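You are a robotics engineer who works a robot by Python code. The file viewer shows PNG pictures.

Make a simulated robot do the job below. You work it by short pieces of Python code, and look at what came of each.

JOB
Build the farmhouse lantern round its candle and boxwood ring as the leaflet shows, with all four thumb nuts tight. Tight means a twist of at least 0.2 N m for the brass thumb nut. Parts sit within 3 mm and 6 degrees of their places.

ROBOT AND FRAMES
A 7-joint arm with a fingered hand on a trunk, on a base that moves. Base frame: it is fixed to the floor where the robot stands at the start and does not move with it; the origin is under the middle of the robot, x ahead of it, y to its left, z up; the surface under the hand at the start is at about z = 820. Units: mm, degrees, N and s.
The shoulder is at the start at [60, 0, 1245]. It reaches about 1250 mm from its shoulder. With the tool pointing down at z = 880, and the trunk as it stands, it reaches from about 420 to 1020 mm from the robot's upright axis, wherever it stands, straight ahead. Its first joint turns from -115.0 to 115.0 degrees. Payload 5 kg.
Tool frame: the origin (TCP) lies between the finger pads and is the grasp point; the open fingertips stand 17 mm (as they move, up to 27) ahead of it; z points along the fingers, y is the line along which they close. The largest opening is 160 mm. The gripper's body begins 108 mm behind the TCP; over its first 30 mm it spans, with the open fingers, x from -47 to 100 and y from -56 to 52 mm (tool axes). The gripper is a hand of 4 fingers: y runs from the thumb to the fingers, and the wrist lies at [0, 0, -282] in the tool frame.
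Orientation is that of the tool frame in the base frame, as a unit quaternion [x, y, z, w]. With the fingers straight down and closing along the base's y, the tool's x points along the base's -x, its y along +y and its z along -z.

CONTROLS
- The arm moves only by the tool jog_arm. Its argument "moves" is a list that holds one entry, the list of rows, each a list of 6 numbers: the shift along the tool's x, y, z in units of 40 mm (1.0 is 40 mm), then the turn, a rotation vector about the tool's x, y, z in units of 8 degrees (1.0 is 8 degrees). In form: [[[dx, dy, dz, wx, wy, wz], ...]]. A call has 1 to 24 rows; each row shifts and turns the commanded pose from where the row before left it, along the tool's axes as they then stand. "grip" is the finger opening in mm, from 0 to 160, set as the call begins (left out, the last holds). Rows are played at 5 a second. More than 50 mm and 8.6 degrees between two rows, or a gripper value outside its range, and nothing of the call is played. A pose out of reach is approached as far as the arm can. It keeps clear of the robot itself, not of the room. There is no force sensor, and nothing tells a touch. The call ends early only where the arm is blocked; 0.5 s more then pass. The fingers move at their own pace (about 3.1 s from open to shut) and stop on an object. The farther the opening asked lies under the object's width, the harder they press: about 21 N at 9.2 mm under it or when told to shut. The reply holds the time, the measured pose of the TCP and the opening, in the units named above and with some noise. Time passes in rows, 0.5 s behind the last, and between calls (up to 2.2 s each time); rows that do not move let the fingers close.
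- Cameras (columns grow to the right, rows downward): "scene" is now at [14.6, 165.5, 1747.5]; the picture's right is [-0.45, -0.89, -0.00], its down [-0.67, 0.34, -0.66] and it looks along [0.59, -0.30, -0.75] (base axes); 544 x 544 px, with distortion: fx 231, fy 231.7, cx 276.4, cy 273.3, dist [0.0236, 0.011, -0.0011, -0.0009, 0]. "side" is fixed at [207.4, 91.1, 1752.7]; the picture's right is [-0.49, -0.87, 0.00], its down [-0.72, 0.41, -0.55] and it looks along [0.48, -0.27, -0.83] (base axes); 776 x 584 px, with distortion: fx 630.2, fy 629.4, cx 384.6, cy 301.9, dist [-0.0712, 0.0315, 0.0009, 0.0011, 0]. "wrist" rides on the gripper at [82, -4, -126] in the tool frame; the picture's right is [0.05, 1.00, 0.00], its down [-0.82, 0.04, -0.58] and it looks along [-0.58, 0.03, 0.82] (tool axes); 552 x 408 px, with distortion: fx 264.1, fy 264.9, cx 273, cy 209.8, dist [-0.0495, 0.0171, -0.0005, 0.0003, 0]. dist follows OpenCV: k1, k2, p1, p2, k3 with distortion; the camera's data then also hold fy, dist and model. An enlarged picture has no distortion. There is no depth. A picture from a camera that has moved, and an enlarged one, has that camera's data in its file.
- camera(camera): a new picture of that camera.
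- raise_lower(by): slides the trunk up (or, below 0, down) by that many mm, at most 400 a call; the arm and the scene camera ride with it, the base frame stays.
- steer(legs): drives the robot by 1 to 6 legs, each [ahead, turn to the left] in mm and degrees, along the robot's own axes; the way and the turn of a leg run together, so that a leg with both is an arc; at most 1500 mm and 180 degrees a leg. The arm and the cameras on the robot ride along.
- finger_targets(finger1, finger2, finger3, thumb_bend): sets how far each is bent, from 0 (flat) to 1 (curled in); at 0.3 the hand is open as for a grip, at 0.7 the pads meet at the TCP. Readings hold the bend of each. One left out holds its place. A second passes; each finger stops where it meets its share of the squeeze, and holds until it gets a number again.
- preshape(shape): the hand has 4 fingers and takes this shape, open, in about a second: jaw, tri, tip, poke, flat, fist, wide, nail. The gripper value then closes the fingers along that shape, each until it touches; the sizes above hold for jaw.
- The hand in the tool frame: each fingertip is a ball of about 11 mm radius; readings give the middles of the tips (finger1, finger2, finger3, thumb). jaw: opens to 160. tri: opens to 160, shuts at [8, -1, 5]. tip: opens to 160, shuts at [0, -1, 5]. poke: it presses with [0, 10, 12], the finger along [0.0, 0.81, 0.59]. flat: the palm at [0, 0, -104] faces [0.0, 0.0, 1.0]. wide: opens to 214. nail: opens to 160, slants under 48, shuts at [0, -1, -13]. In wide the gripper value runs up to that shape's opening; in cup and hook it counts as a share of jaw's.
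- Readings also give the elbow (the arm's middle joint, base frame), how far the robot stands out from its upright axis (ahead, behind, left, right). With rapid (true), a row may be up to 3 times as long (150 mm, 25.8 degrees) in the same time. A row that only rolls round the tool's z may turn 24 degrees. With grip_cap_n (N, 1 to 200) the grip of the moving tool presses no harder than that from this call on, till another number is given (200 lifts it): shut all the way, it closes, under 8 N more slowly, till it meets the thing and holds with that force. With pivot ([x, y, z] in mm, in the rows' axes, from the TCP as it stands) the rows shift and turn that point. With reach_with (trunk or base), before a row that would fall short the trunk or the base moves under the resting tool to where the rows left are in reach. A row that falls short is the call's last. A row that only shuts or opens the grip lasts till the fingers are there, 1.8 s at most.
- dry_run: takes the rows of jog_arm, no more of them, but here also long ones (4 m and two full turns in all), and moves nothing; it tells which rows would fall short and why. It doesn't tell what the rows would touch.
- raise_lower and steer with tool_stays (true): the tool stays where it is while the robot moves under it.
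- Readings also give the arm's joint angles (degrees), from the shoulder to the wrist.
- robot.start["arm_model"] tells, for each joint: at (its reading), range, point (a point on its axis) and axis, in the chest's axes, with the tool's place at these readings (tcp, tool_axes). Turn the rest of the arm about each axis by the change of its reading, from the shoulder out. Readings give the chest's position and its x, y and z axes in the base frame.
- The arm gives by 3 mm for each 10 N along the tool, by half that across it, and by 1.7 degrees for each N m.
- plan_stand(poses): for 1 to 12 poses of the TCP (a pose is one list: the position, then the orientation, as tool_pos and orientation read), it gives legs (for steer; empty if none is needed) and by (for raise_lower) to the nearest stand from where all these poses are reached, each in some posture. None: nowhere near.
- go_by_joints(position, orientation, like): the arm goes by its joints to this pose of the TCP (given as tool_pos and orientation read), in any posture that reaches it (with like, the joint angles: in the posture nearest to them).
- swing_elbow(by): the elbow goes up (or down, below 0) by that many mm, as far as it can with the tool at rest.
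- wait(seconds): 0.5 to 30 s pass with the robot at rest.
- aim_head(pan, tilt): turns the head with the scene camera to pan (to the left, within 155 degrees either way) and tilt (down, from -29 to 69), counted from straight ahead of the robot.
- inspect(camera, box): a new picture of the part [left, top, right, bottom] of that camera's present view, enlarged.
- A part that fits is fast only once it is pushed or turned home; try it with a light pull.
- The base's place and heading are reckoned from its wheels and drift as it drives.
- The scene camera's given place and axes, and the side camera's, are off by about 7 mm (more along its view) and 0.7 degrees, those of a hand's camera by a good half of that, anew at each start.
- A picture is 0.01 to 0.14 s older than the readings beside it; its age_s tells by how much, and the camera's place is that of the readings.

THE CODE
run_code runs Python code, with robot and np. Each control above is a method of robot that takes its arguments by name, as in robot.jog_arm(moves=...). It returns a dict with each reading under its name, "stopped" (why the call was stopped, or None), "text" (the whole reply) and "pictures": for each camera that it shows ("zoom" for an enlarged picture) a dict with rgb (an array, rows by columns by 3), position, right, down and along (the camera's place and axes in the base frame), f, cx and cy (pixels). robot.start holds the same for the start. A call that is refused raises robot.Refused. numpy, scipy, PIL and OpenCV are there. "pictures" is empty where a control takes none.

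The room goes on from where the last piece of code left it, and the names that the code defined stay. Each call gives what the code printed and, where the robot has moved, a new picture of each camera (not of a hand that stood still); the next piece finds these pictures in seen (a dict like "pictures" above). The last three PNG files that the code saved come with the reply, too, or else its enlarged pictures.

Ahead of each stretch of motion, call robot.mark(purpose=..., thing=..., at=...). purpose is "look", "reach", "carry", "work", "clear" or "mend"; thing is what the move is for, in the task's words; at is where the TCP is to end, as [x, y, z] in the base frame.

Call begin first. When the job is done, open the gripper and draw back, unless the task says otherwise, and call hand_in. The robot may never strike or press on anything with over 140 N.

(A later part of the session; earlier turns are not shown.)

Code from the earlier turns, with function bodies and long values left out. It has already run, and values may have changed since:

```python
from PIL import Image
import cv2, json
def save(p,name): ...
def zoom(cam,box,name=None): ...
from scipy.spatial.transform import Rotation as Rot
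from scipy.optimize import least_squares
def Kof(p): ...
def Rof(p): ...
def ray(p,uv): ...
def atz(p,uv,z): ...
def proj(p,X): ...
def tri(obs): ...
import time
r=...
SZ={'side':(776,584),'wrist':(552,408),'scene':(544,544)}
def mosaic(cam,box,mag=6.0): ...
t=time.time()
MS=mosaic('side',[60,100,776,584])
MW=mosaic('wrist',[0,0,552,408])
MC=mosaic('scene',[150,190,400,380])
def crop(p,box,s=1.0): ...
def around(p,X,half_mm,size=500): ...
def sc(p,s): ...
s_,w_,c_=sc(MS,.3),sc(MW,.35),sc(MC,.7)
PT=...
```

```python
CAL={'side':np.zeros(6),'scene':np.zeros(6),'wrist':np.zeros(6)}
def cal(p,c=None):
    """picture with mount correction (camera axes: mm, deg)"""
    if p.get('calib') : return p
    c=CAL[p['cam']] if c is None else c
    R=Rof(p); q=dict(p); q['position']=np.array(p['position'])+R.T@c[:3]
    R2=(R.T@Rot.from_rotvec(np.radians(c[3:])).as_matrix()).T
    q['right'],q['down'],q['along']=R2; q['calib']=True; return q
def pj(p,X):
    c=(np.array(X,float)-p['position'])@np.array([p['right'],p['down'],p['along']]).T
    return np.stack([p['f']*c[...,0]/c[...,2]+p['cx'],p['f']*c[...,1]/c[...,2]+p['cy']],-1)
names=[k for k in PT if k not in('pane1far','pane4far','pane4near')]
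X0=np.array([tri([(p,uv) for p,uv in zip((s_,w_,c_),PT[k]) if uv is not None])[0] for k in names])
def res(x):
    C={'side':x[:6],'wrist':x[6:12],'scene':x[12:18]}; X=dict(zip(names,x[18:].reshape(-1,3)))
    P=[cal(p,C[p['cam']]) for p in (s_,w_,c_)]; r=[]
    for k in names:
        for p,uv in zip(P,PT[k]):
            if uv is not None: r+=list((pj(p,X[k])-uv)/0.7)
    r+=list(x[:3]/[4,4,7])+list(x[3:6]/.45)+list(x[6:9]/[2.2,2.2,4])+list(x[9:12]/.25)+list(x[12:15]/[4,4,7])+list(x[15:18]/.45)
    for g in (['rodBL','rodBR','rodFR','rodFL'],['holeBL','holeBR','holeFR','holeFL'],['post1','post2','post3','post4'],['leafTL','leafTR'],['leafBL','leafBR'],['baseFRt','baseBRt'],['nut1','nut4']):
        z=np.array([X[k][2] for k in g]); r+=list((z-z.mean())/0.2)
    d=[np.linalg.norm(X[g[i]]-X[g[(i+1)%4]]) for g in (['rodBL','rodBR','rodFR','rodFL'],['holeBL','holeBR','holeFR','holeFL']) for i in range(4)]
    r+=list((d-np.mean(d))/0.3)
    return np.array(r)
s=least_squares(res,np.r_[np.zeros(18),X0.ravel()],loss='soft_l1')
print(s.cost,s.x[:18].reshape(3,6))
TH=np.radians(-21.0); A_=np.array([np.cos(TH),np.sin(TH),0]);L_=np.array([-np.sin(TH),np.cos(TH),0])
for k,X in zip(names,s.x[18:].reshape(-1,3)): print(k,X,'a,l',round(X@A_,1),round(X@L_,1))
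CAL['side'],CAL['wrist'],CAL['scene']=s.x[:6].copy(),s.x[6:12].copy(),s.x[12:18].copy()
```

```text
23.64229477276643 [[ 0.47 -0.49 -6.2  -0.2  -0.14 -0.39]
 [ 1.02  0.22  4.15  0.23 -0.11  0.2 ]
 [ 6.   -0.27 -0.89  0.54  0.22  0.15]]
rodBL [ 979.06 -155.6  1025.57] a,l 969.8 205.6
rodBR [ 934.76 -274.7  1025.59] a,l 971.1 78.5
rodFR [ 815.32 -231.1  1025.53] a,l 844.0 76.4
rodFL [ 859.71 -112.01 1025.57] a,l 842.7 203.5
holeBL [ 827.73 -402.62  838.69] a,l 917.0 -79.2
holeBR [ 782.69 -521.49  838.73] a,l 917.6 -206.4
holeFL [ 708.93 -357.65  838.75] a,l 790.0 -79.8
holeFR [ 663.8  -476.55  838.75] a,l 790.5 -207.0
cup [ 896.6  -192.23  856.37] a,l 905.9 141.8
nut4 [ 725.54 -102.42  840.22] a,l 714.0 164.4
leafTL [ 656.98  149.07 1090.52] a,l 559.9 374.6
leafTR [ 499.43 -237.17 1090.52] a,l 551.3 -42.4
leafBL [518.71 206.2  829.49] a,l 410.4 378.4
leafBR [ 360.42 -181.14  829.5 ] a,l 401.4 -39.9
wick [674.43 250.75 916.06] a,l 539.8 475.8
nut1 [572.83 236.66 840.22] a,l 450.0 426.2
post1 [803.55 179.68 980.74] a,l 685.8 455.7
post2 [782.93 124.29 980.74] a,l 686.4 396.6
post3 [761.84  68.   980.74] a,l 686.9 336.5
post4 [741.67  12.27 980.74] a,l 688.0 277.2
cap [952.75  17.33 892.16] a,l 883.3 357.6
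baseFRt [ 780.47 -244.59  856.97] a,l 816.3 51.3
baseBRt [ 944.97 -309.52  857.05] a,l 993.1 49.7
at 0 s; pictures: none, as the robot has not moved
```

```python
def al(X): X=np.array(X); return np.stack([X@A_,X@L_,X[...,2]],-1)
def xyz(a,l,z): return a*A_+l*L_+np.array([0,0,z])
sS,sW,sC=cal(s_),cal(w_),cal(c_)
for n,p,uv in [('left edge',sS,(125,224)),('left edge',sS,(93,550)),('left edge',sS,(62,860)),('left edge',sC,(172,241)),('left edge',sC,(80,713)),('back',sS,(960,122)),('front',sS,(1190,700)),('front',sS,(130,866)),
  ('nut2',sC,(220,467)),('nut3',sS,(310,403)),('leafbase',sW,(737,244)),('leaftri',sW,(829,277)),('U',sW,(738,334)),('U',sW,(848,383)),('U',sW,(665,460)),('U',sW,(755,491))]:
    print(n,al(atz(p,uv,828)))
# wall corner line: bearing from both cameras
for p,uvs in [(sS,[(8,12),(120,218)]),(sC,[(78,5),(168,238),(262,760)])]:
    for uv in uvs:
        o,v=ray(p,uv); o=al(o); v=al(v); print(o,'l at a=1040',o[1]+v[1]/v[0]*(1040-o[0]),'z',o[2]+v[2]/v[0]*(1040-o[0]))
save(around(cal(MS),xyz(540,476,870),80,700),'a.png')
zoom('scene',[120,300,300,480],'b.png')
save(crop(MS,[2650,0,4000,1300],0.6),'c.png')
```

```text
left edge [1022.77  545.67  828.  ]
left edge [630.79 541.79 828.  ]
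left edge [367.41 539.63 828.  ]
left edge [1022.01  544.14  828.  ]
left edge [350.64 539.02 828.  ]
back [1044.25 -416.79  828.  ]
front [ 359.61 -384.82  828.  ]
front [355.44 486.95 828.  ]
nut2 [624.15 436.38 828.  ]
nut3 [760.66 345.8  828.  ]
leafbase [591.6  -41.84 828.  ]
leaftri [583.52  41.44 828.  ]
U [655.04   2.45 828.  ]
U [655.21 122.85 828.  ]
U [800.67  13.74 828.  ]
U [798.7  122.09 828.  ]
[ 157.92  159.37 1758.13] l at a=1040 557.7986037283382 z 1100.9329721024012
[ 157.92  159.37 1758.13] l at a=1040 555.2596084603468 z 819.9477034483174
[ -46.66  153.8  1748.35] l at a=1040 559.6060251659972 z 1176.7969593956673
[ -46.66  153.8  1748.35] l at a=1040 554.679723702606 z 818.6040306905801
[ -46.66  153.8  1748.35] l at a=1040 833.4818665426454 z -1234.4537504249054
at 0 s; pictures: a.png, b.png, c.png
```

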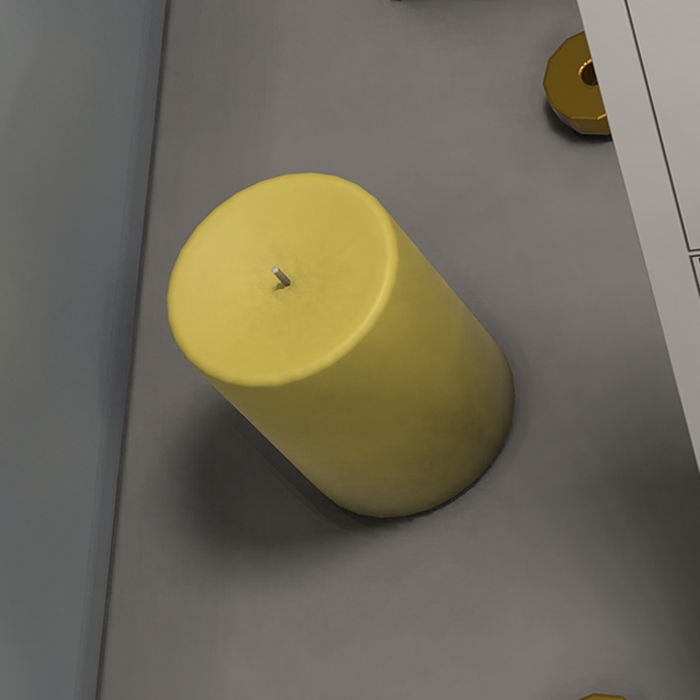

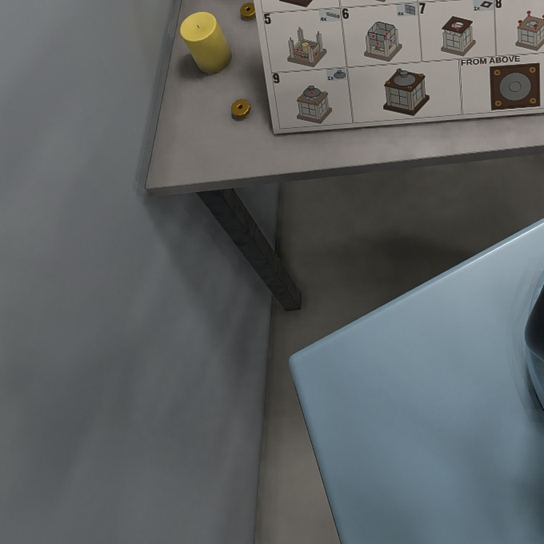

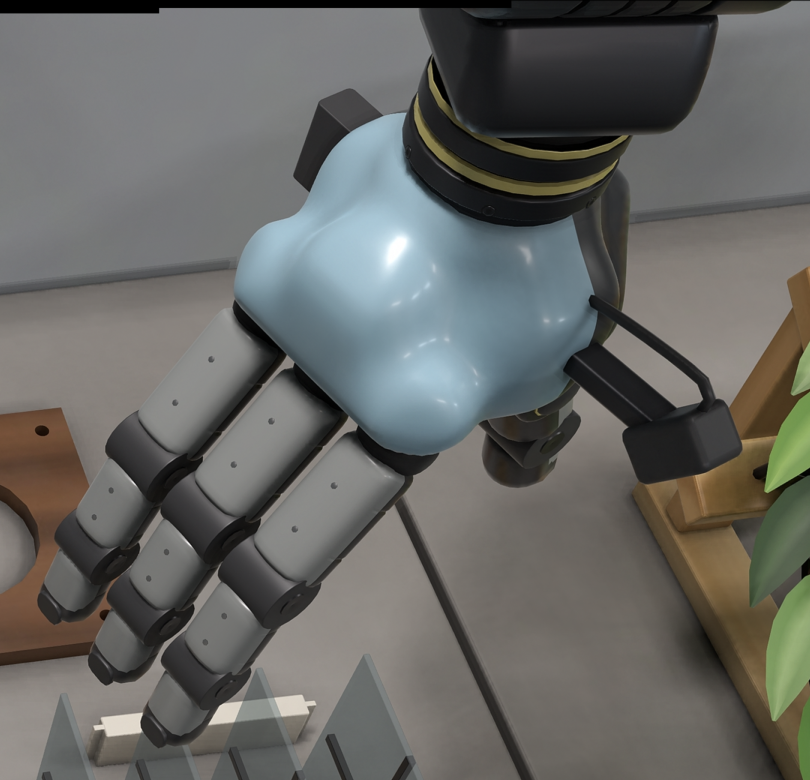

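```python
from scipy.ndimage import map_coordinates, gaussian_filter1d
U=np.array([0,0,1.])
def seg(P,Q,n=12,m=0.08):
    P,Q=np.array(P,float),np.array(Q,float); t=np.linspace(m,1-m,n)[:,None]; d=(Q-P)/np.linalg.norm(Q-P)
    return np.hstack([P+(Q-P)*t,np.tile(d,(n,1))])
def circ(C,r,a0=0,a1=360,n=24,R=np.eye(3)):
    t=np.radians(a0+(a1-a0)*(np.arange(n)+.5)/n); o=np.zeros(n)
    return np.hstack([np.array(C)+r*np.c_[np.cos(t),np.sin(t),o]@R.T,np.c_[-np.sin(t),np.cos(t),o]@R.T])
def azim(p,C): d=p['position']-C; return np.degrees(np.arctan2(d[1],d[0]))
def cyl(p,P,Q,r,n=10):
    P,Q=np.array(P,float),np.array(Q,float); ax=(Q-P)/np.linalg.norm(Q-P); v=p['position']-P; v=v-ax*(v@ax); D=np.linalg.norm(v); v/=D; w=np.cross(ax,v)
    c=r/D; s=np.sqrt(1-c*c)
    return np.vstack([seg(P+r*(c*v+k*s*w),Q+r*(c*v+k*s*w),n) for k in (1,-1)])
def Rz(d): return Rot.from_euler('z',d,degrees=True).as_matrix()
def pe(p,E):
    u=pj(p,E[:,:3]); t=pj(p,E[:,:3]+0.05*E[:,3:])-u; t/=np.linalg.norm(t,axis=1,keepdims=True)+1e-12
    return u,np.c_[-t[:,1],t[:,0]]
def find_edges(p,E,wmm,thr=1.2):
    u,n=pe(p,E); H,W=p['rgb'].shape[:2]
    if '_f' not in p or p['_f'].shape!=p['rgb'].shape: p['_f']=None
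    dep=(E[:,:3]-p['position'])@p['along']; w=np.maximum(2.0,wmm*p['f']/np.maximum(dep,10)); K=int(np.ceil(min(w.max(),80)))+5
    s=np.arange(-K,K+.1,0.5); t=np.c_[n[:,1],-n[:,0]]
    pts=u[:,None,None,:]+s[None,:,None,None]*n[:,None,None,:]+np.array([-2,-1,0,1,2.])[None,None,:,None]*t[:,None,None,:]
    prof=np.stack([map_coordinates(p['rgb'][...,c],[pts[...,1],pts[...,0]],order=1,mode='nearest',output=np.float32).mean(2) for c in range(3)],-1)
    del p['_f']
    g=np.sqrt((gaussian_filter1d(prof,1.8,axis=1,order=1)**2).mean(-1))*2
    pk=np.zeros_like(g,bool); pk[:,1:-1]=(g[:,1:-1]>=g[:,:-2])&(g[:,1:-1]>g[:,2:])
    score=np.where(pk&(np.abs(s)[None]<=w[:,None])&(g>thr),np.sqrt(g)*np.exp(-0.7*(s[None]/w[:,None])**2),0)
    i=score.argmax(1).clip(1,len(s)-2); k=np.arange(len(u)); a,b,c=g[k,i-1],g[k,i],g[k,i+1]
    off=s[i]+0.5*np.clip(0.5*(a-c)/np.minimum(a-2*b+c,-1e-6),-1,1)
    ok=(score.max(1)>0)&(u[:,0]>4)&(u[:,0]<W-5)&(u[:,1]>4)&(u[:,1]<H-5)&(dep>10)
    return u+off[:,None]*n,n,ok,dep/p['f']
def fit(model,x0,pics,sched=(3,1.5,0.8),prior=None,fs=0.15,verbose=True):
    x=np.array(x0,float)
    for w in sched:
        T=[find_edges(p,model(x,p),w) for p in pics]
        def rs(x):
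            r=[(((pj(p,model(x,p)[:,:3])-t)*n).sum(1)*mm)[ok] for p,(t,n,ok,mm) in zip(pics,T)]
            return np.concatenate(r+([np.array(prior(x),float)] if prior else []))
        s=least_squares(rs,x,loss='cauchy',f_scale=max(fs,w/5),x_scale='jac'); x=s.x
    if verbose:
        for p,(t,n,ok,mm) in zip(pics,T):
            r=(((pj(p,model(x,p)[:,:3])-t)*n).sum(1)*mm)[ok]; print(' ',p['cam'],'found',ok.sum(),'/',len(ok),'inl',(abs(r)<.3).sum(),'med',np.median(abs(r)).round(2) if len(r) else None)
    return x
def overlay(p,E,size=520,pad=0.12,pts=None):
    u=pj(p,E[:,:3]); lo,hi=u.min(0),u.max(0); c=(lo+hi)/2; h=max(hi-lo)/2*(1+pad)+5
    q=crop(p,[c[0]-h,c[1]-h,c[0]+h,c[1]+h],size/(2*h)); im=cv2.resize(q['rgb'],(size,size)) if False else q['rgb'].copy()
    for v in pj(q,E[:,:3]): cv2.circle(im,(int(v[0]*16),int(v[1]*16)),14,(255,0,0),-1,cv2.LINE_AA,4)
    return im
def row(ims,name):
    h=max(i.shape[0] for i in ims); Image.fromarray(np.hstack([np.pad(i,((0,h-i.shape[0]),(0,4),(0,0))) for i in ims])).save(name)
def m_candle(x,p): # cx,cy,ztop,r,zbot
    T=np.array([x[0],x[1],x[2]]);B=np.array([x[0],x[1],x[4]]);az=azim(p,T)
    return np.vstack([circ(T,x[3]-.6,az+100,az+260,14),circ(B,x[3],az-75,az+75,14),cyl(p,B+8*U,T-8*U,x[3])])
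cS,cW,cC=cal(MS),cal(MW),cal(MC)
xc=fit(m_candle,[674,251,909,25,828],[cS,cC],sched=(5,3,1.5,.8),prior=lambda x:[(x[4]-828)*10]); print(xc,al(xc[:3]))
row([overlay(p,m_candle(xc,p),400) for p in (cS,cC)],'a.png')
# ---- motion helpers
def Rtool(psi,lean=0,roll=0):
    c,s=np.cos(np.radians(psi)),np.sin(np.radians(psi))
    R=np.array([[c,s,0],[s,-c,0],[0,0,-1.]])
    return R@Rot.from_euler('y',-lean,degrees=True).as_matrix()@Rot.from_euler('x',roll,degrees=True).as_matrix()  # lean>0: wrist leans to the camera's side
print(Rtool(180),Rtool(0,10)[:,2])
CMD=[np.array([507.0,-387.5,1128.4]),Rtool(180)]
def plan(way,v=42,w=7.5,blend=40,start=None,ease=True,vend=None):
    """way: list of (pos,R). Smooth rows through them."""
    st=start or CMD; P=[np.array(st[0],float)]+[np.array(a,float) for a,b in way]; Rs=[Rot.from_matrix(st[1])]+[Rot.from_matrix(b) for a,b in way]
    vs=v if hasattr(v,'__len__') else [v]*len(way)
    dp=[P[i+1]-P[i] for i in range(len(way))]; dr=[(Rs[i+1]*Rs[i].inv()).as_rotvec() for i in range(len(way))]
    T=[max(np.linalg.norm(dp[i])/vs[i],np.degrees(np.linalg.norm(dr[i]))/w,1e-3) for i in range(len(way))]
    t0=np.r_[0,np.cumsum(T)]; b=blend if hasattr(blend,'__len__') else [blend]*len(way)
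    # half-width (in rows) of the rounding at each knot
    hw=[min(1.0,T[0]/2) if ease else 0]+[min(b[i-1]/max(vs[i-1],vs[i]),T[i-1]/2,T[i]/2) for i in range(1,len(way))]+[min(1.0,T[-1]/2) if ease else 0]
    def ramp(t,k):
        h=hw[k]; x=t-t0[k]
        return max(x,0) if h<1e-6 or abs(x)>=h else (x+h)**2/(4*h)
    ta,tb=-hw[0],t0[-1]+hw[-1]; N=max(1,int(np.ceil(tb-ta-1e-6))); out=[]
    for t in np.linspace(ta,tb,N+1)[1:]:
        p=P[0].copy(); R=Rs[0]
        for i in range(len(way)):
            f=(ramp(t,i)-ramp(t,i+1))/T[i]; p=p+dp[i]*f; R=Rot.from_rotvec(dr[i]*f)*R
        out.append((p,R.as_matrix()))
    return out
def to_rows(poses,start=None):
    p,R=start or CMD; rows=[]
    for q,S in poses:
        rows.append([float(x) for x in np.r_[R.T@(q-p)/40,np.degrees(Rot.from_matrix(R.T@S).as_rotvec())/8]]); p,R=q,S
    return rows
def dry(way,start=None,**k):
    ps=plan(way,**k); 
    if len(ps)>24: ps=[ps[i] for i in np.linspace(0,len(ps)-1,24).round().astype(int)]
    r=robot.dry_run(moves=[to_rows(ps)]); print(len(ps),r['text']); return r
Rg=Rtool(-81,5)
r=dry([(xyz(600,150,1165),Rtool(230,2)),(xyz(540,465,1150),Rg),(xyz(540,476,897),Rg)])
print({k:v for k,v in r.items() if k!='text'})
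```

```text
side found 48 / 48 inl 42 med 0.05
  scene found 47 / 48 inl 42 med 0.12
[675.11 251.25 914.5   24.86 828.  ] [540.23 476.5  914.5 ]
[[-1.  0.  0.]
 [ 0.  1.  0.]
 [ 0.  0. -1.]] [-0.17  0.   -0.98]
24 every row is in reach
fingertips at the last pose, as now bent (base frame): [[590.0, 208.0, 888.0], [586.0, 237.0, 890.0], [581.0, 267.0, 893.0], [765.0, 265.0, 893.0]]
{'stopped': None, 'every row is in reach': '', 'fingertips at the last pose, as now bent (base frame)': [[590.0, 208.0, 888.0], [586.0, 237.0, 890.0], [581.0, 267.0, 893.0], [765.0, 265.0, 893.0]], 'pictures': {}}
at 0 s; pictures: scene, wrist, side, a.png
```

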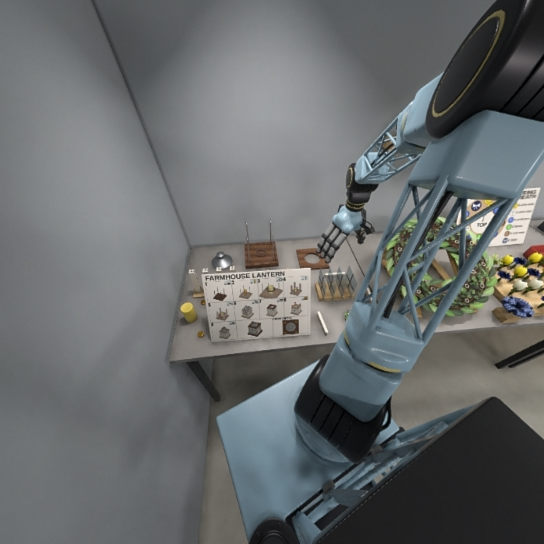

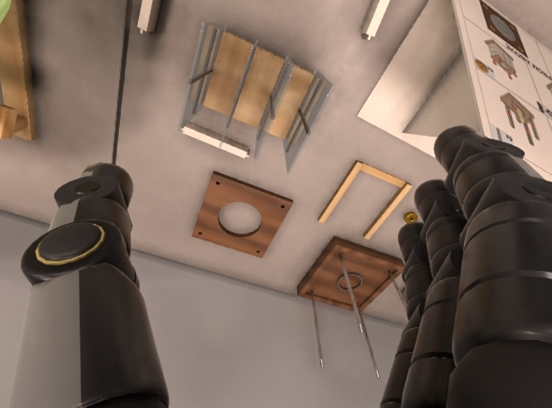

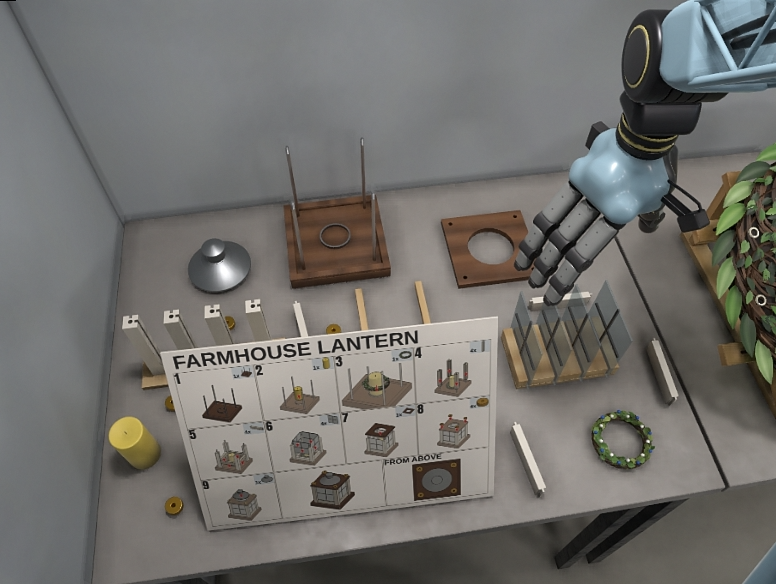

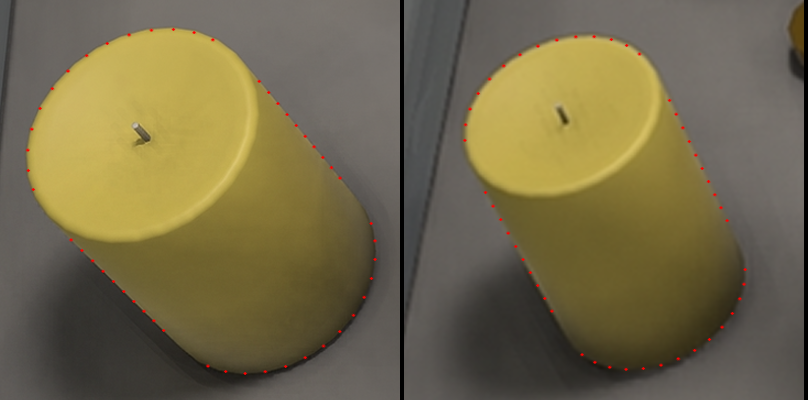

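```python
LAST=[robot.start]; LOG=[]
def pose(r=None):
    r=r or LAST[0]; return np.array(r['tool_pos'],float),Rot.from_quat(r['orientation']).as_matrix()
def report(r,tag=''):
    LAST[0]=r; p,R=pose(r); e=np.degrees(Rot.from_matrix(R@CMD[1].T).as_rotvec())
    LOG.append((CMD[0].copy(),CMD[1].copy(),p,R,r['joint angles']))
    print(tag,'t',r['clock'],'al',al(p),'err(al)',al(p-CMD[0]),'rot',al(e),'w',r['gripper_width'],'J',np.round(r['joint angles']).astype(int),'stop',r['stopped'])
def run(ps,**kw):
    n=int(np.ceil(len(ps)/24)); r=None
    for ch in np.array_split(np.arange(len(ps)),n):
        part=[ps[i] for i in ch]; r=robot.jog_arm(moves=[to_rows(part)],**kw); CMD[0],CMD[1]=part[-1][0].copy(),part[-1][1].copy(); kw.pop('grip',None)
        if r['stopped']: print(r['text']); report(r); raise RuntimeError('stopped')
    report(r); return r
def go(way,v=42,w=7.5,blend=40,ease=True,**kw): return run(plan(way,v=v,w=w,blend=blend,ease=ease),**kw)
def grip(g,n=1,**kw):
    r=robot.jog_arm(moves=[[[0,0,0,0,0,0]]*n],grip=g,**kw); report(r); print('   tips',r['fingertips'],'bend',r['bend']); return r
def mark(purpose,thing,at): robot.mark(purpose=purpose,thing=thing,at=[float(round(v,1)) for v in at])
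mark('reach','candle',xyz(540,476,898))
r=go([(xyz(590,100,1160),Rtool(225,2)),(xyz(540,466,1140),Rg)],blend=200,grip=78)
print(r['text']); p=r['pictures']['wrist']; print({k:v for k,v in p.items() if k!='rgb'})
```

```text
t 4.0 al [ 541.55  465.49 1139.9 ] err(al) [ 1.55 -0.51 -0.1 ] rot [-0.22  0.18  0.02] w 78.4 J [  19   38   54  101  -31   57 -143] stop None
clock: 4.0
tool_pos: [672.4, 240.5, 1139.9]
orientation: [0.76, -0.649, -0.034, -0.026]
gripper_width: 78.4
shape: jaw
bend: [0.51, 0.51, 0.51, 0.5]
fingertips: [[30.2, 49.0, 6.1], [0.4, 48.9, 5.6], [-30.8, 48.7, 5.9], [-0.3, -51.6, 3.6]]
joint angles: [19.4, 38.1, 54.4, 101.1, -30.9, 56.8, -143.3]
elbow: [380.5, -74.9, 1623.9]
joints allow a turn about the tool's z of: [360.0, -50.0]
trunk travel left (down, up): [-600.0, 390.0]
robot x, y, heading: [-0.5, 1.1, -0.1]
stands out: [768.0, 310.0, 350.0, 350.0]
chest position: [1.8, -0.6, 1245.0]
chest axes: [[1.0, 0.0, -0.0002], [0.0, 1.0, -0.0001], [0.0002, 0.0001, 1.0]]
head pan, tilt: [-26.7, 48.8]
Traceback (most recent call last):
  File "code13", line 21, in <module>
    print(r['text']); p=r['pictures']['wrist']; print({k:v for k,v in p.items() if k!='rgb'})
                        ~~~~~~~~~~~~~^^^^^^^^^
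KeyError: 'wrist'
at 4 s; pictures: scene, wrist, side
```

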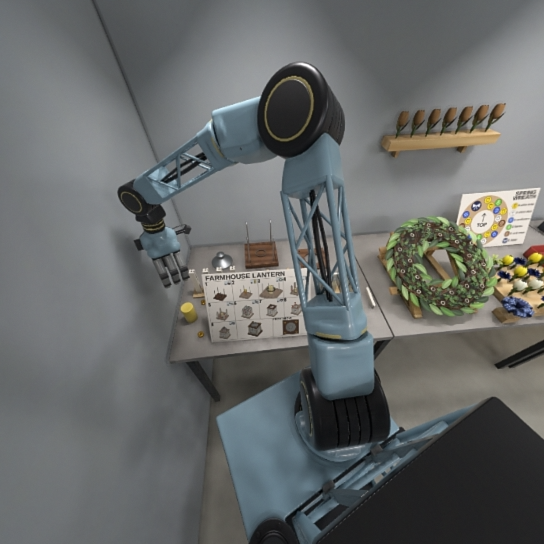

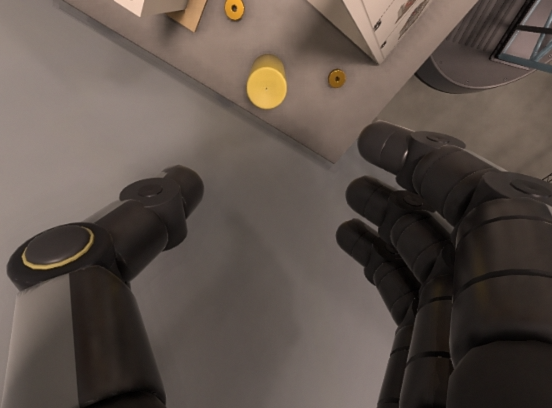

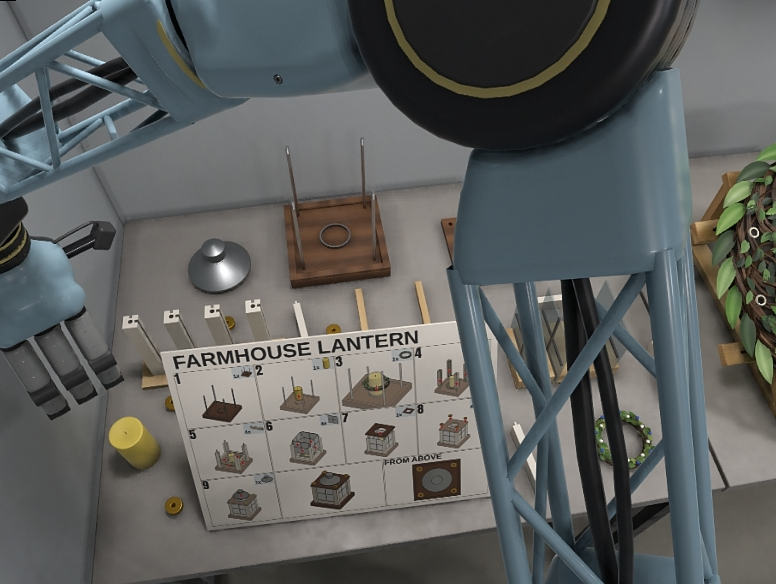

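```python
def wpic(box=None,mag=3.0):
    p=mosaic('wrist',box or [0,0,552,408],mag); p['tool']=pose(); p['cmd']=(CMD[0].copy(),CMD[1].copy()); p['tips']=LAST[0]['fingertips']; return p
W1=wpic([40,0,480,190],5)
def mount(p):
    t,R=p['tool']; return R.T@(p['position']-t),R.T@Rof(p).T
MW['tool']=pose(robot.start)
for p in (MW,W1): print(mount(p)[0],np.array2string(mount(p)[1].T.ravel(),precision=4))
q=cal(W1); im=crop(q,[0,0,q['rgb'].shape[1],q['rgb'].shape[0]],0.5)
for v in pj(im,m_candle(xc,im)[:,:3]): cv2.circle(im['rgb'],(int(v[0]),int(v[1])),1,(255,0,0),-1)
save(im,'a.png')
```

```text
[  81.1   -4.8 -124.9] [ 0.0521  0.9986 -0.0022 -0.815   0.0413 -0.578  -0.5771  0.0319  0.8161]
[  81.25   -4.02 -126.52] [ 0.0514  0.9987  0.0016 -0.815   0.0428 -0.5778 -0.5771  0.0284  0.8162]
at 4 s; pictures: a.png
```

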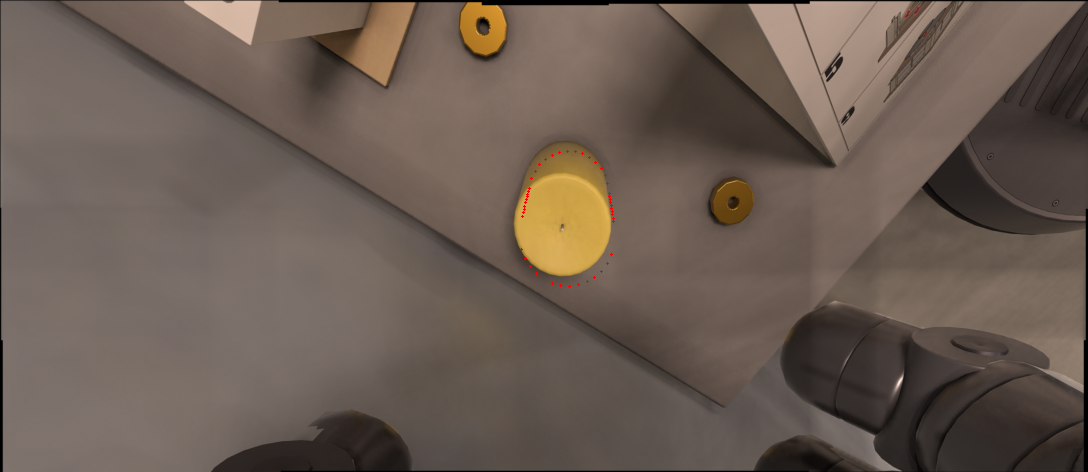

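```python
LM={k:X.copy() for k,X in zip(names,s.x[18:].reshape(-1,3))}
LM['candle']=xc[:3].copy(); LM['nut2']=xyz(616,432,838); LM['bighole']=np.mean([LM[k] for k in ('holeBL','holeBR','holeFL','holeFR')],0)
OBS=[]  # (picture without rgb, name, uv, sigma px)
def lite(p): return {k:v for k,v in p.items() if k!='rgb'}
def shape_of(name):
    if name.startswith('hole'): return lambda X,r,p: circ(X,r,n=20), 4.0
    if name=='bighole': return lambda X,r,p: circ(X,r,n=40), 37.0
    if name.startswith('nut'): return lambda X,r,p: circ(X,r,azim(p,X)+85,azim(p,X)+275,n=24), 12.8
    if name.startswith('post'): return lambda X,r,p: circ(X,r,n=20), 3.7
    if name=='candle': return lambda X,r,p: circ(X,r,n=36), 24.4
    if name=='cup': return lambda X,r,p: np.vstack([circ(X,r,azim(p,X)+85,azim(p,X)+275,n=20),circ(X,r-2.5,azim(p,X)-95,azim(p,X)+95,n=20)]), 29.0
def meas(p,name,uv0=None,sched=(2,1,.6),sig=0.5):
    q=cal(p); X=LM[name] if uv0 is None else atz(q,uv0,LM[name][2]); f,r0=shape_of(name)
    m=lambda x,pp: f(np.array([x[0],x[1],X[2]]),x[2],pp)
    x=fit(m,[X[0],X[1],r0],[q],sched=sched,prior=lambda x:[(x[2]-r0)*.3],verbose=False)
    OBS[:]=[o for o in OBS if not(o[0] is p.get('_lite') and o[1]==name)]
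    p.setdefault('_lite',lite(p)); OBS.append((p['_lite'],name,pj(q,[x[0],x[1],X[2]]),sig))
    print(name,p['cam'],'r',x[2].round(2),end='; ')
    return overlay(q,m(x,q),150,0.6)
def addpt(p,name,uv,sig=2.0):
    p.setdefault('_lite',lite(p)); OBS.append((p['_lite'],name,np.array(uv,float),sig))
    if name not in LM: LM[name]=atz(cal(p),uv,828)
for k,v in PT.items():
    if k in names and (k.startswith(('rod','leaf','base')) or k=='cap'):
        for p,uv,s0 in zip((MS,MW,MC),v,(.3,.35,.7)):
            if uv is not None: addpt(p,k,np.array(uv)/s0,0.8/s0)
addpt(W1,'leafBL',(836*2,163*2),3); addpt(W1,'tabFL',(724*2,407*2),3); addpt(MC,'tabFL',(80/.7,713/.7),2)
addpt(W1,'holderFL',(387*2,85*2),3); addpt(MS,'holderFL',(155.5/.3,516/.3),3); addpt(MC,'holderFL',(178/.7,448/.7),1.5)
ims=[]
for k in ('holeBL','holeBR','holeFL','bighole','cup','post1','post2','post3','post4','nut1','candle'): ims.append(meas(MS,k))
ims2=[meas(MW,k) for k in ('holeBL','holeBR','holeFL','holeFR','bighole','cup','nut4')]+[meas(W1,'nut1',(732*2,203*2)),meas(W1,'nut2',(483*2,26*2)),meas(W1,'candle',(562*2,224*2)),meas(MS,'nut4')]
ims3=[meas(MC,k) for k in ('holeBL','holeFL','holeFR','bighole','cup','post1','post2','post3','post4','nut1','candle')]
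def grid(rows_,name):
    R=[np.hstack([np.pad(i,((0,max(j.shape[0] for j in r)-i.shape[0]+2),(0,2),(0,0))) for i in r]) for r in rows_]; w=max(r.shape[1] for r in R)
    Image.fromarray(np.vstack([np.pad(r,((0,0),(0,w-r.shape[1]),(0,0))) for r in R])).save(name)
grid([ims,ims2,ims3],'a.png')
```

```text
holeBL side r 3.81; holeBR side r 3.81; holeFL side r 3.82; bighole side r 36.57; cup side r 29.55; post1 side r 4.21; post2 side r 4.29; post3 side r 4.93; post4 side r 3.55; nut1 side r 12.43; candle side r 24.57; holeBL wrist r 3.75; holeBR wrist r 3.75; holeFL wrist r 3.78; holeFR wrist r 3.79; bighole wrist r 36.87; cup wrist r 28.41; nut4 wrist r 12.34; nut1 wrist r 12.28; nut2 wrist r 11.95; candle wrist r 24.6; nut4 side r 12.46; holeBL scene r 3.31; holeFL scene r 3.34; holeFR scene r 3.34; bighole scene r 36.68; cup scene r 29.94; post1 scene r 3.18; post2 scene r 4.36; post3 scene r 4.34; post4 scene r 3.13; nut1 scene r 12.49; candle scene r 24.37;
at 4 s; pictures: a.png
```

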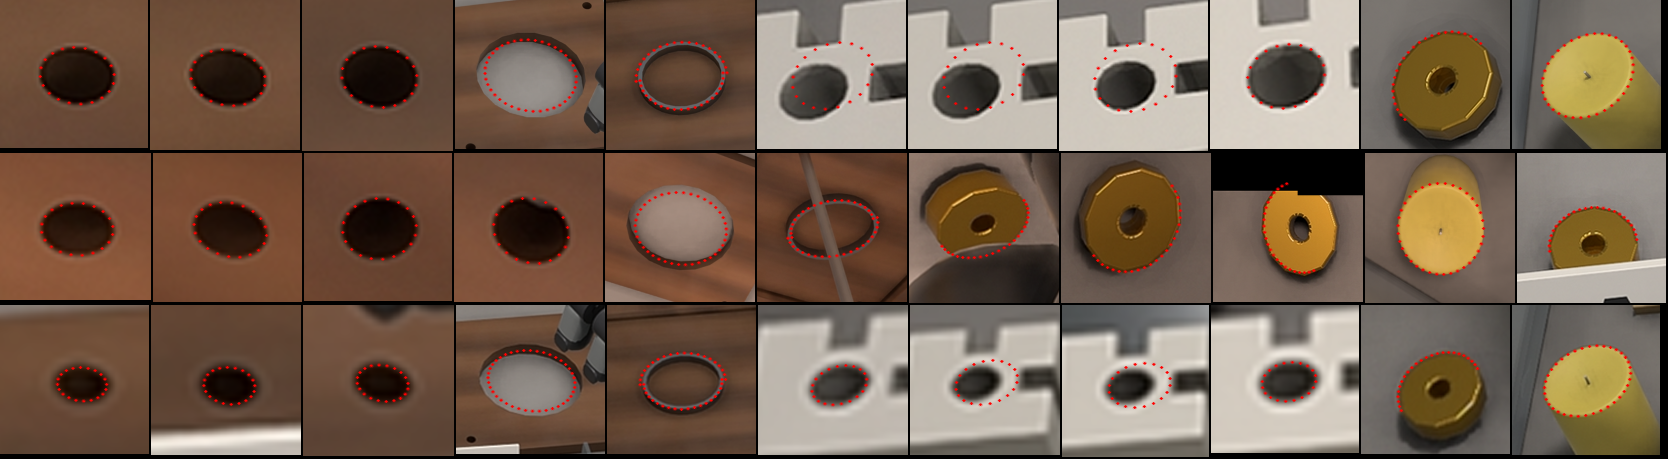

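```python
from scipy import ndimage as ndi
def blob(q,X,r=3.6,reach=4):
    c=around(q,X,r+reach+2,120); g=ndi.gaussian_filter(c['rgb'].astype(float).mean(2),1); s_=120/(2*(r+reach+2))
    th=(np.percentile(g,8)+np.percentile(g,75))/2; lab,n=ndi.label(g<th); best=None
    for i in range(1,n+1):
        m=lab==i; yy,xx=np.nonzero(m)
        if m.sum()<0.25*np.pi*(r*s_)**2 or min(yy.min(),xx.min())==0 or max(yy.max(),xx.max())>=g.shape[0]-1: continue
        d=np.hypot(xx.mean()-60,yy.mean()-60)
        if best is None or d<best[0]: best=(d,(xx.mean(),yy.mean()))
    return pj(q,atz(c,best[1],X[2])) if best else None
OBS[:]=[o for o in OBS if o[1] not in('bighole','cup')]; LM.pop('bighole'); cupLM=LM.pop('cup')
ims=[meas(p,k,blob(cal(p),LM[k]),sched=(.8,.5)) for p in (MS,MC) for k in ('post1','post2','post3','post4')]
grid([ims],'a.png')
def BA(verbose=True,extra=None):
    cnt={}
    for o in OBS: cnt[o[1]]=cnt.get(o[1],0)+1
    nm=[k for k in LM if cnt.get(k,0)>=2]; pics={}
    for o in OBS:
        if o[1] in nm: pics.setdefault(id(o[0]),(o[0],[]))[1].append(o)
    G=[(p,np.array([nm.index(o[1]) for o in L]),np.array([o[2] for o in L]),np.array([o[3] for o in L])) for p,L in pics.values()]
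    def rs(x,parts=False):
        C={'side':x[:6],'wrist':x[6:12],'scene':x[12:18]}; XX=x[18:].reshape(-1,3); X=dict(zip(nm,XX)); r=[]
        for p,i,uv,sg in G:
            q=cal(p,C[p['cam']]); e=(pj(q,XX[i])-uv)
            if parts: print(p['cam'],{nm[j]:round(float(np.linalg.norm(d)*((XX[j]-q['position'])@q['along'])/q['f']),1) for j,d in zip(i,e)})
            r+=list((e/sg[:,None]).ravel())
        r+=list(x[:3]/[4,4,7])+list(x[3:6]/.45)+list(x[6:9]/[2.2,2.2,4])+list(x[9:12]/.25)+list(x[12:15]/[4,4,7])+list(x[15:18]/.45)
        for g in (['rodBL','rodBR','rodFR','rodFL'],['holeBL','holeBR','holeFR','holeFL'],['post1','post2','post3','post4'],['leafTL','leafTR'],['leafBL','leafBR'],['baseFRt','baseBRt'],['nut1','nut2','nut3','nut4']):
            z=np.array([X[k][2] for k in g if k in X]); r+=list((z-z.mean())/0.1)
        d=[np.linalg.norm(X[g[i]]-X[g[(i+1)%4]]) for g in (['rodBL','rodBR','rodFR','rodFL'],['holeBL','holeBR','holeFR','holeFL']) for i in range(4)]
        r+=list((d-np.mean(d))/0.15)
        if extra: r+=list(extra(X))
        return np.array(r)
    s=least_squares(rs,np.r_[CAL['side'],CAL['wrist'],CAL['scene'],np.array([LM[k] for k in nm]).ravel()],loss='soft_l1',x_scale='jac')
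    CAL['side'],CAL['wrist'],CAL['scene']=s.x[:6].copy(),s.x[6:12].copy(),s.x[12:18].copy()
    for k,X in zip(nm,s.x[18:].reshape(-1,3)): LM[k]=X.copy()
    if verbose:
        print('cost',s.cost); print(s.x[:18].reshape(3,6)); print('sd',np.sqrt(np.diag(np.linalg.inv(s.jac.T@s.jac)))[:18].reshape(3,6)); rs(s.x,True)
        print({k:al(LM[k]).round(1).tolist() for k in nm})
BA()
```

```text
post1 side r 3.54; post2 side r 3.54; post3 side r 3.54; post4 side r 3.55; post1 scene r 3.18; post2 scene r 3.16; post3 scene r 3.13; post4 scene r 3.13; cost 18.241406023275808
[[ 1.28 -1.51 -1.29 -0.17 -0.21 -0.23]
 [ 0.09  0.93  8.3   0.17 -0.19  0.16]
 [ 5.93 -1.07  4.07  0.55  0.2   0.31]]
sd [[2.5  2.71 3.15 0.14 0.17 0.22]
 [2.02 2.04 3.67 0.11 0.2  0.2 ]
 [3.11 3.02 3.44 0.14 0.2  0.21]]
side {'rodBL': 0.5, 'rodBR': 0.6, 'rodFR': 0.5, 'rodFL': 1.5, 'leafTL': 0.3, 'leafTR': 0.2, 'leafBL': 0.2, 'leafBR': 0.3, 'cap': 0.2, 'baseFRt': 1.3, 'baseBRt': 0.4, 'holderFL': 1.4, 'holeBL': 0.1, 'holeBR': 0.1, 'holeFL': 0.0, 'nut1': 0.0, 'candle': 0.0, 'nut4': 0.0, 'post1': 0.0, 'post2': 0.0, 'post3': 0.0, 'post4': 0.0}
wrist {'rodBL': 0.6, 'rodBR': 0.4, 'rodFR': 0.2, 'baseFRt': 1.5, 'baseBRt': 2.2, 'holeBL': 0.1, 'holeBR': 0.0, 'holeFL': 0.1, 'holeFR': 0.0, 'nut4': 0.0}
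scene {'rodBL': 1.1, 'rodBR': 0.5, 'rodFR': 0.9, 'rodFL': 1.7, 'leafTL': 0.7, 'leafTR': 0.3, 'leafBL': 0.4, 'leafBR': 0.5, 'cap': 0.3, 'baseFRt': 0.2, 'baseBRt': 1.3, 'tabFL': 0.7, 'holderFL': 1.5, 'holeBL': 0.1, 'holeFL': 0.0, 'holeFR': 0.2, 'nut1': 0.1, 'candle': 0.1, 'post1': 0.0, 'post2': 0.0, 'post3': 0.0, 'post4': 0.0}
wrist {'leafBL': 0.9, 'tabFL': 0.5, 'holderFL': 0.4, 'nut1': 0.0, 'candle': 0.0}
{'rodBL': [973.2, 205.1, 1023.3], 'rodBR': [974.1, 77.8, 1023.3], 'rodFR': [846.7, 75.8, 1023.3], 'rodFL': [845.8, 203.2, 1023.3], 'holeBL': [921.7, -79.4, 834.8], 'holeBR': [922.2, -206.8, 834.8], 'holeFL': [794.4, -80.2, 834.8], 'holeFR': [794.8, -207.5, 834.8], 'nut4': [717.7, 165.1, 836.5], 'leafTL': [564.0, 374.2, 1088.4], 'leafTR': [554.0, -42.2, 1088.4], 'leafBL': [414.9, 378.7, 827.3], 'leafBR': [404.8, -39.0, 827.3], 'nut1': [455.4, 427.2, 836.5], 'post1': [686.2, 456.5, 982.7], 'post2': [686.6, 396.8, 982.7], 'post3': [687.0, 337.0, 982.7], 'post4': [687.4, 277.3, 982.7], 'cap': [887.8, 357.3, 889.8], 'baseFRt': [819.9, 51.2, 854.3], 'baseBRt': [996.9, 49.3, 854.3], 'candle': [545.0, 476.6, 911.7], 'tabFL': [357.8, 542.5, 821.0], 'holderFL': [654.9, 484.5, 836.4]}
at 4 s; pictures: a.png
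```

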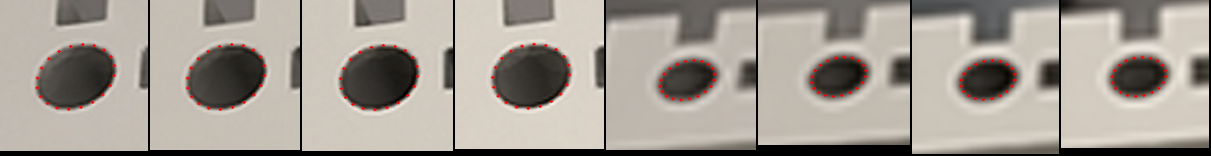

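```python
W1b=wpic([100,100,480,290],4)
MW['tips']=robot.start['fingertips']
def ball(p,C,r,n=36):
    v=p['position']-C; D=np.linalg.norm(v); v=v/D; e1=p['right']-v*(v@p['right']); e1/=np.linalg.norm(e1); e2=np.cross(e1,v)
    return circ(C+v*r*r/D,r*np.sqrt(1-(r/D)**2),n=n,R=np.c_[e1,e2,v])
rows_=[]
for p in (MW,W1b):
    t,R=p['tool']; ims=[]
    q=cal(p); q0=cal(p,np.zeros(6))
    for tip in p['tips']:
        C=t+R@np.array(tip); c=around(q,C,20,330); im=c['rgb'].copy()
        im=(255*(im/255.)**0.7).astype(np.uint8)
        for v in pj(c,ball(q,C,11)[:,:3]): cv2.circle(im,(int(v[0]),int(v[1])),1,(255,0,0),-1)
        c0=dict(c); c0.update({k:q0[k] for k in('position','right','down','along')})
        for v in pj(c0,ball(q0,C,11)[:,:3]): cv2.circle(im,(int(v[0]),int(v[1])),1,(0,255,0),-1)
        ims.append(im)
    rows_.append(ims)
grid(rows_,'a.png')
```

```text
at 4 s; pictures: a.png
```

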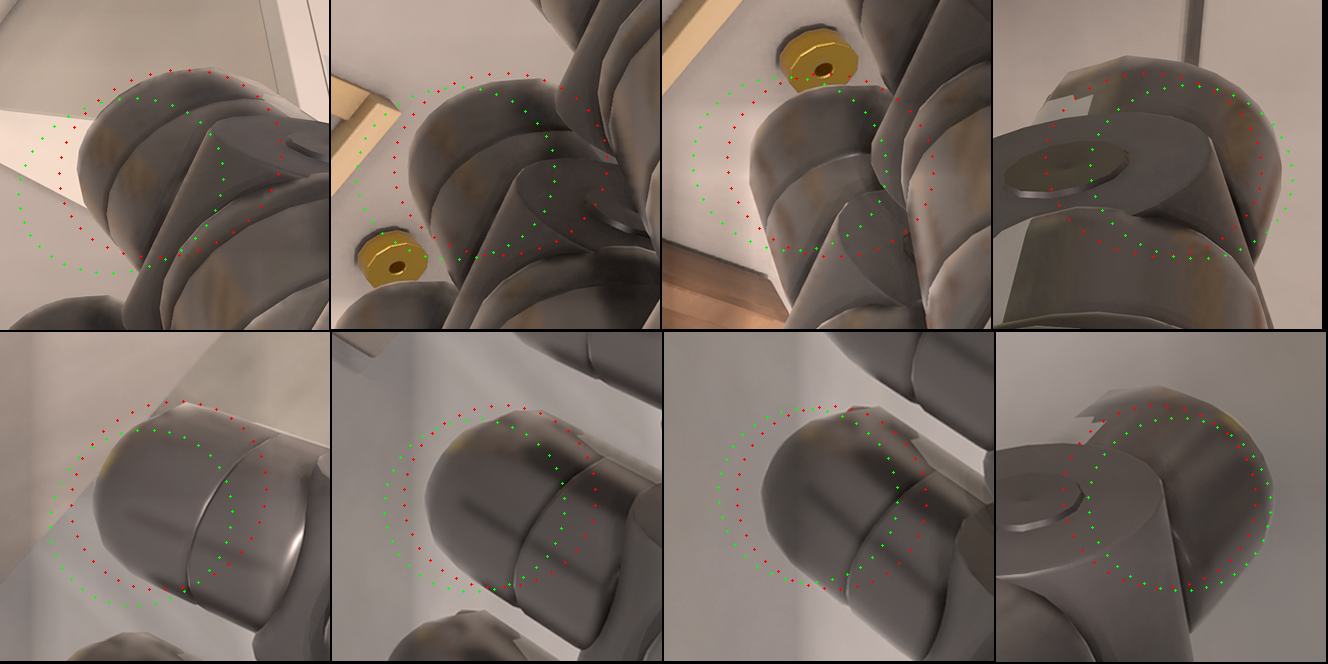

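```python
Pg=xyz(544.6,476.2,897.5)
mark('reach','candle',Pg)
r=go([(xyz(544,475,1040),Rg),(Pg+30*U,Rg),(Pg,Rg)],v=[40,36,16],blend=60)
W2=wpic([130,100,430,340],2)
q=cal(W2); x2=fit(m_candle,np.r_[LM['candle'],25,824],[q],sched=(3,2,1),prior=lambda x:[(x[3]-24.9)*10,(x[2]-x[4]-87)]); print(al(x2[:3]))
row([overlay(q,m_candle(x2,q),500,1.2)],'a.png')
```

```text
t 6.3 al [543.5  476.31 898.  ] err(al) [-1.1   0.11  0.5 ] rot [0.1  0.06 0.01] w 78.4 J [   9   55   39  103  -45   38 -134] stop None
code12:13: RuntimeWarning: invalid value encountered in sqrt
  c=r/D; s=np.sqrt(1-c*c)
  wrist found 48 / 48 inl 44 med 0.06
[545.14 473.94 909.17]
at 6 s; pictures: scene, wrist, side, a.png
```

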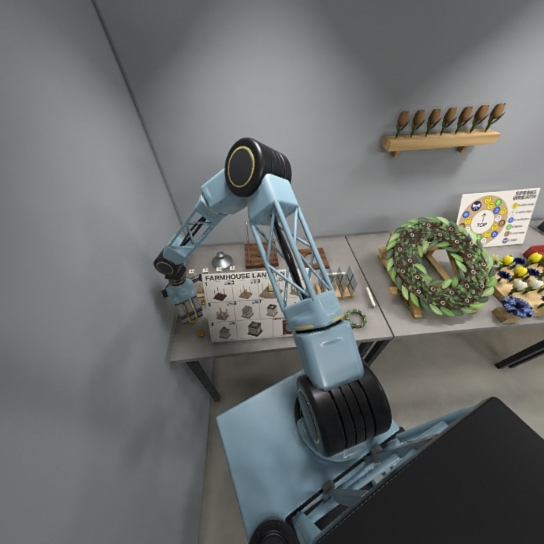

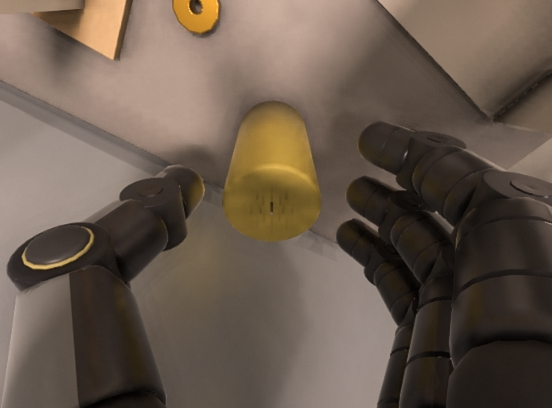

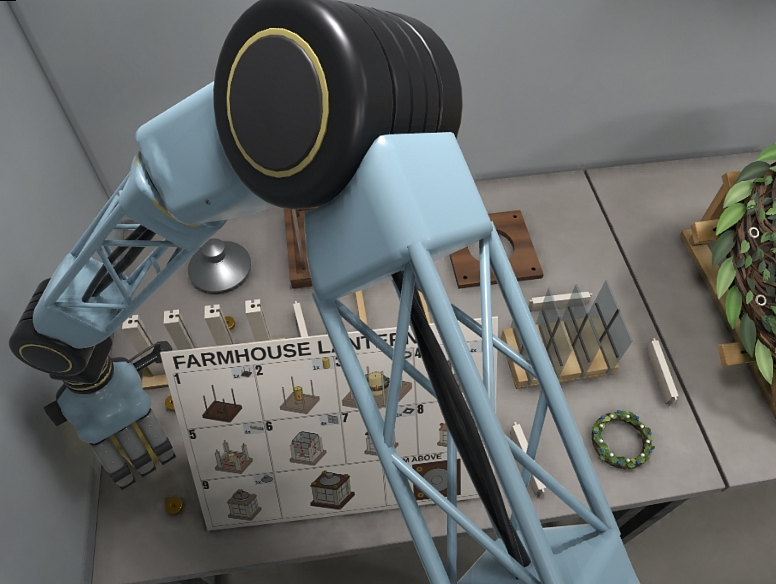

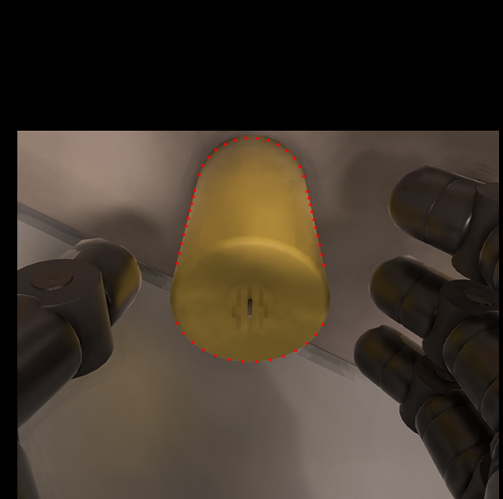

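```python
W2t=wpic([60,0,250,100],4)
addpt(W2,'candle',pj(cal(W2),x2[:3]),0.7)
im=meas(W2t,'nut2',sched=(2.5,1.2,.6),sig=1.5)
row([crop(W2t,[0,0,W2t['rgb'].shape[1],W2t['rgb'].shape[0]],1)['rgb'],im],'a.png')
BA()
print(mount(W2)[0],np.array2string(mount(W2)[1].T.ravel(),precision=4))
r=grip(0,grip_cap_n=14)
```

```text
nut2 wrist r 14.52; cost 54.42330042252118
[[ 2.22 -2.79 -2.95 -0.32 -0.22 -0.07]
 [-7.39  0.05 12.94  0.49  0.01  0.41]
 [ 6.6  -0.88  0.55  0.4   0.21  0.45]]
sd [[2.35 2.88 3.69 0.15 0.17 0.22]
 [2.43 1.97 3.58 0.13 0.16 0.2 ]
 [3.12 2.88 4.06 0.14 0.2  0.2 ]]
side {'rodBL': 0.4, 'rodBR': 0.4, 'rodFR': 0.7, 'rodFL': 1.5, 'leafTL': 0.4, 'leafTR': 0.2, 'leafBL': 0.3, 'leafBR': 0.3, 'cap': 0.2, 'baseFRt': 1.3, 'baseBRt': 0.4, 'holderFL': 1.3, 'holeBL': 0.1, 'holeBR': 0.1, 'holeFL': 0.1, 'nut1': 0.2, 'candle': 0.1, 'nut4': 0.1, 'post1': 0.0, 'post2': 0.0, 'post3': 0.0, 'post4': 0.0}
wrist {'rodBL': 0.5, 'rodBR': 0.2, 'rodFR': 0.7, 'baseFRt': 1.3, 'baseBRt': 2.0, 'holeBL': 0.1, 'holeBR': 0.2, 'holeFL': 0.1, 'holeFR': 0.1, 'nut4': 0.2}
scene {'rodBL': 1.0, 'rodBR': 0.7, 'rodFR': 0.8, 'rodFL': 1.6, 'leafTL': 0.7, 'leafTR': 0.3, 'leafBL': 0.5, 'leafBR': 0.4, 'cap': 0.3, 'baseFRt': 0.3, 'baseBRt': 1.2, 'tabFL': 0.2, 'holderFL': 1.6, 'holeBL': 0.1, 'holeFL': 0.1, 'holeFR': 0.2, 'nut1': 0.1, 'candle': 0.3, 'post1': 0.0, 'post2': 0.0, 'post3': 0.0, 'post4': 0.0}
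wrist {'leafBL': 1.5, 'tabFL': 0.1, 'holderFL': 0.3, 'nut1': 0.4, 'nut2': 0.1, 'candle': 0.3}
wrist {'candle': 0.1}
wrist {'nut2': 4.0}
{'rodBL': [982.3, 204.4, 1014.0], 'rodBR': [983.0, 75.5, 1014.0], 'rodFR': [854.2, 73.9, 1014.0], 'rodFL': [853.5, 202.7, 1014.0], 'holeBL': [928.7, -83.2, 822.9], 'holeBR': [928.7, -212.1, 822.9], 'holeFL': [799.9, -83.7, 823.0], 'holeFR': [799.9, -212.6, 823.0], 'nut4': [722.2, 164.9, 826.4], 'leafTL': [568.4, 376.7, 1081.1], 'leafTR': [556.8, -45.1, 1081.1], 'leafBL': [416.4, 381.8, 817.5], 'leafBR': [405.1, -40.9, 817.5], 'nut1': [457.8, 430.9, 826.5], 'post1': [692.2, 460.1, 973.8], 'post2': [692.4, 399.5, 973.8], 'post3': [692.6, 338.9, 973.8], 'post4': [692.8, 278.3, 973.8], 'cap': [896.2, 359.2, 878.8], 'baseFRt': [826.3, 49.4, 843.0], 'baseBRt': [1004.9, 47.0, 843.0], 'candle': [549.0, 481.0, 902.1], 'nut2': [627.0, 436.7, 826.4], 'tabFL': [359.2, 547.7, 810.6], 'holderFL': [660.3, 488.7, 825.7]}
[  82.06   -3.57 -126.33] [ 0.0503  0.9987 -0.0032 -0.8168  0.0392 -0.5756 -0.5747  0.0316  0.8178]
 t 8.2 al [543.73 476.29 898.1 ] err(al) [-0.87  0.09  0.6 ] rot [-0.    0.11 -0.06] w 44.3 J [   9   55   39  103  -45   38 -134] stop None
   tips [[30.2, 24.6, 6.1], [0.4, 33.3, 6.9], [-30.6, 24.7, 5.5], [-0.3, -39.7, 3.6]] bend [0.63, 0.58, 0.63, 0.57]
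at 8 s; pictures: scene, wrist, side, a.png
```

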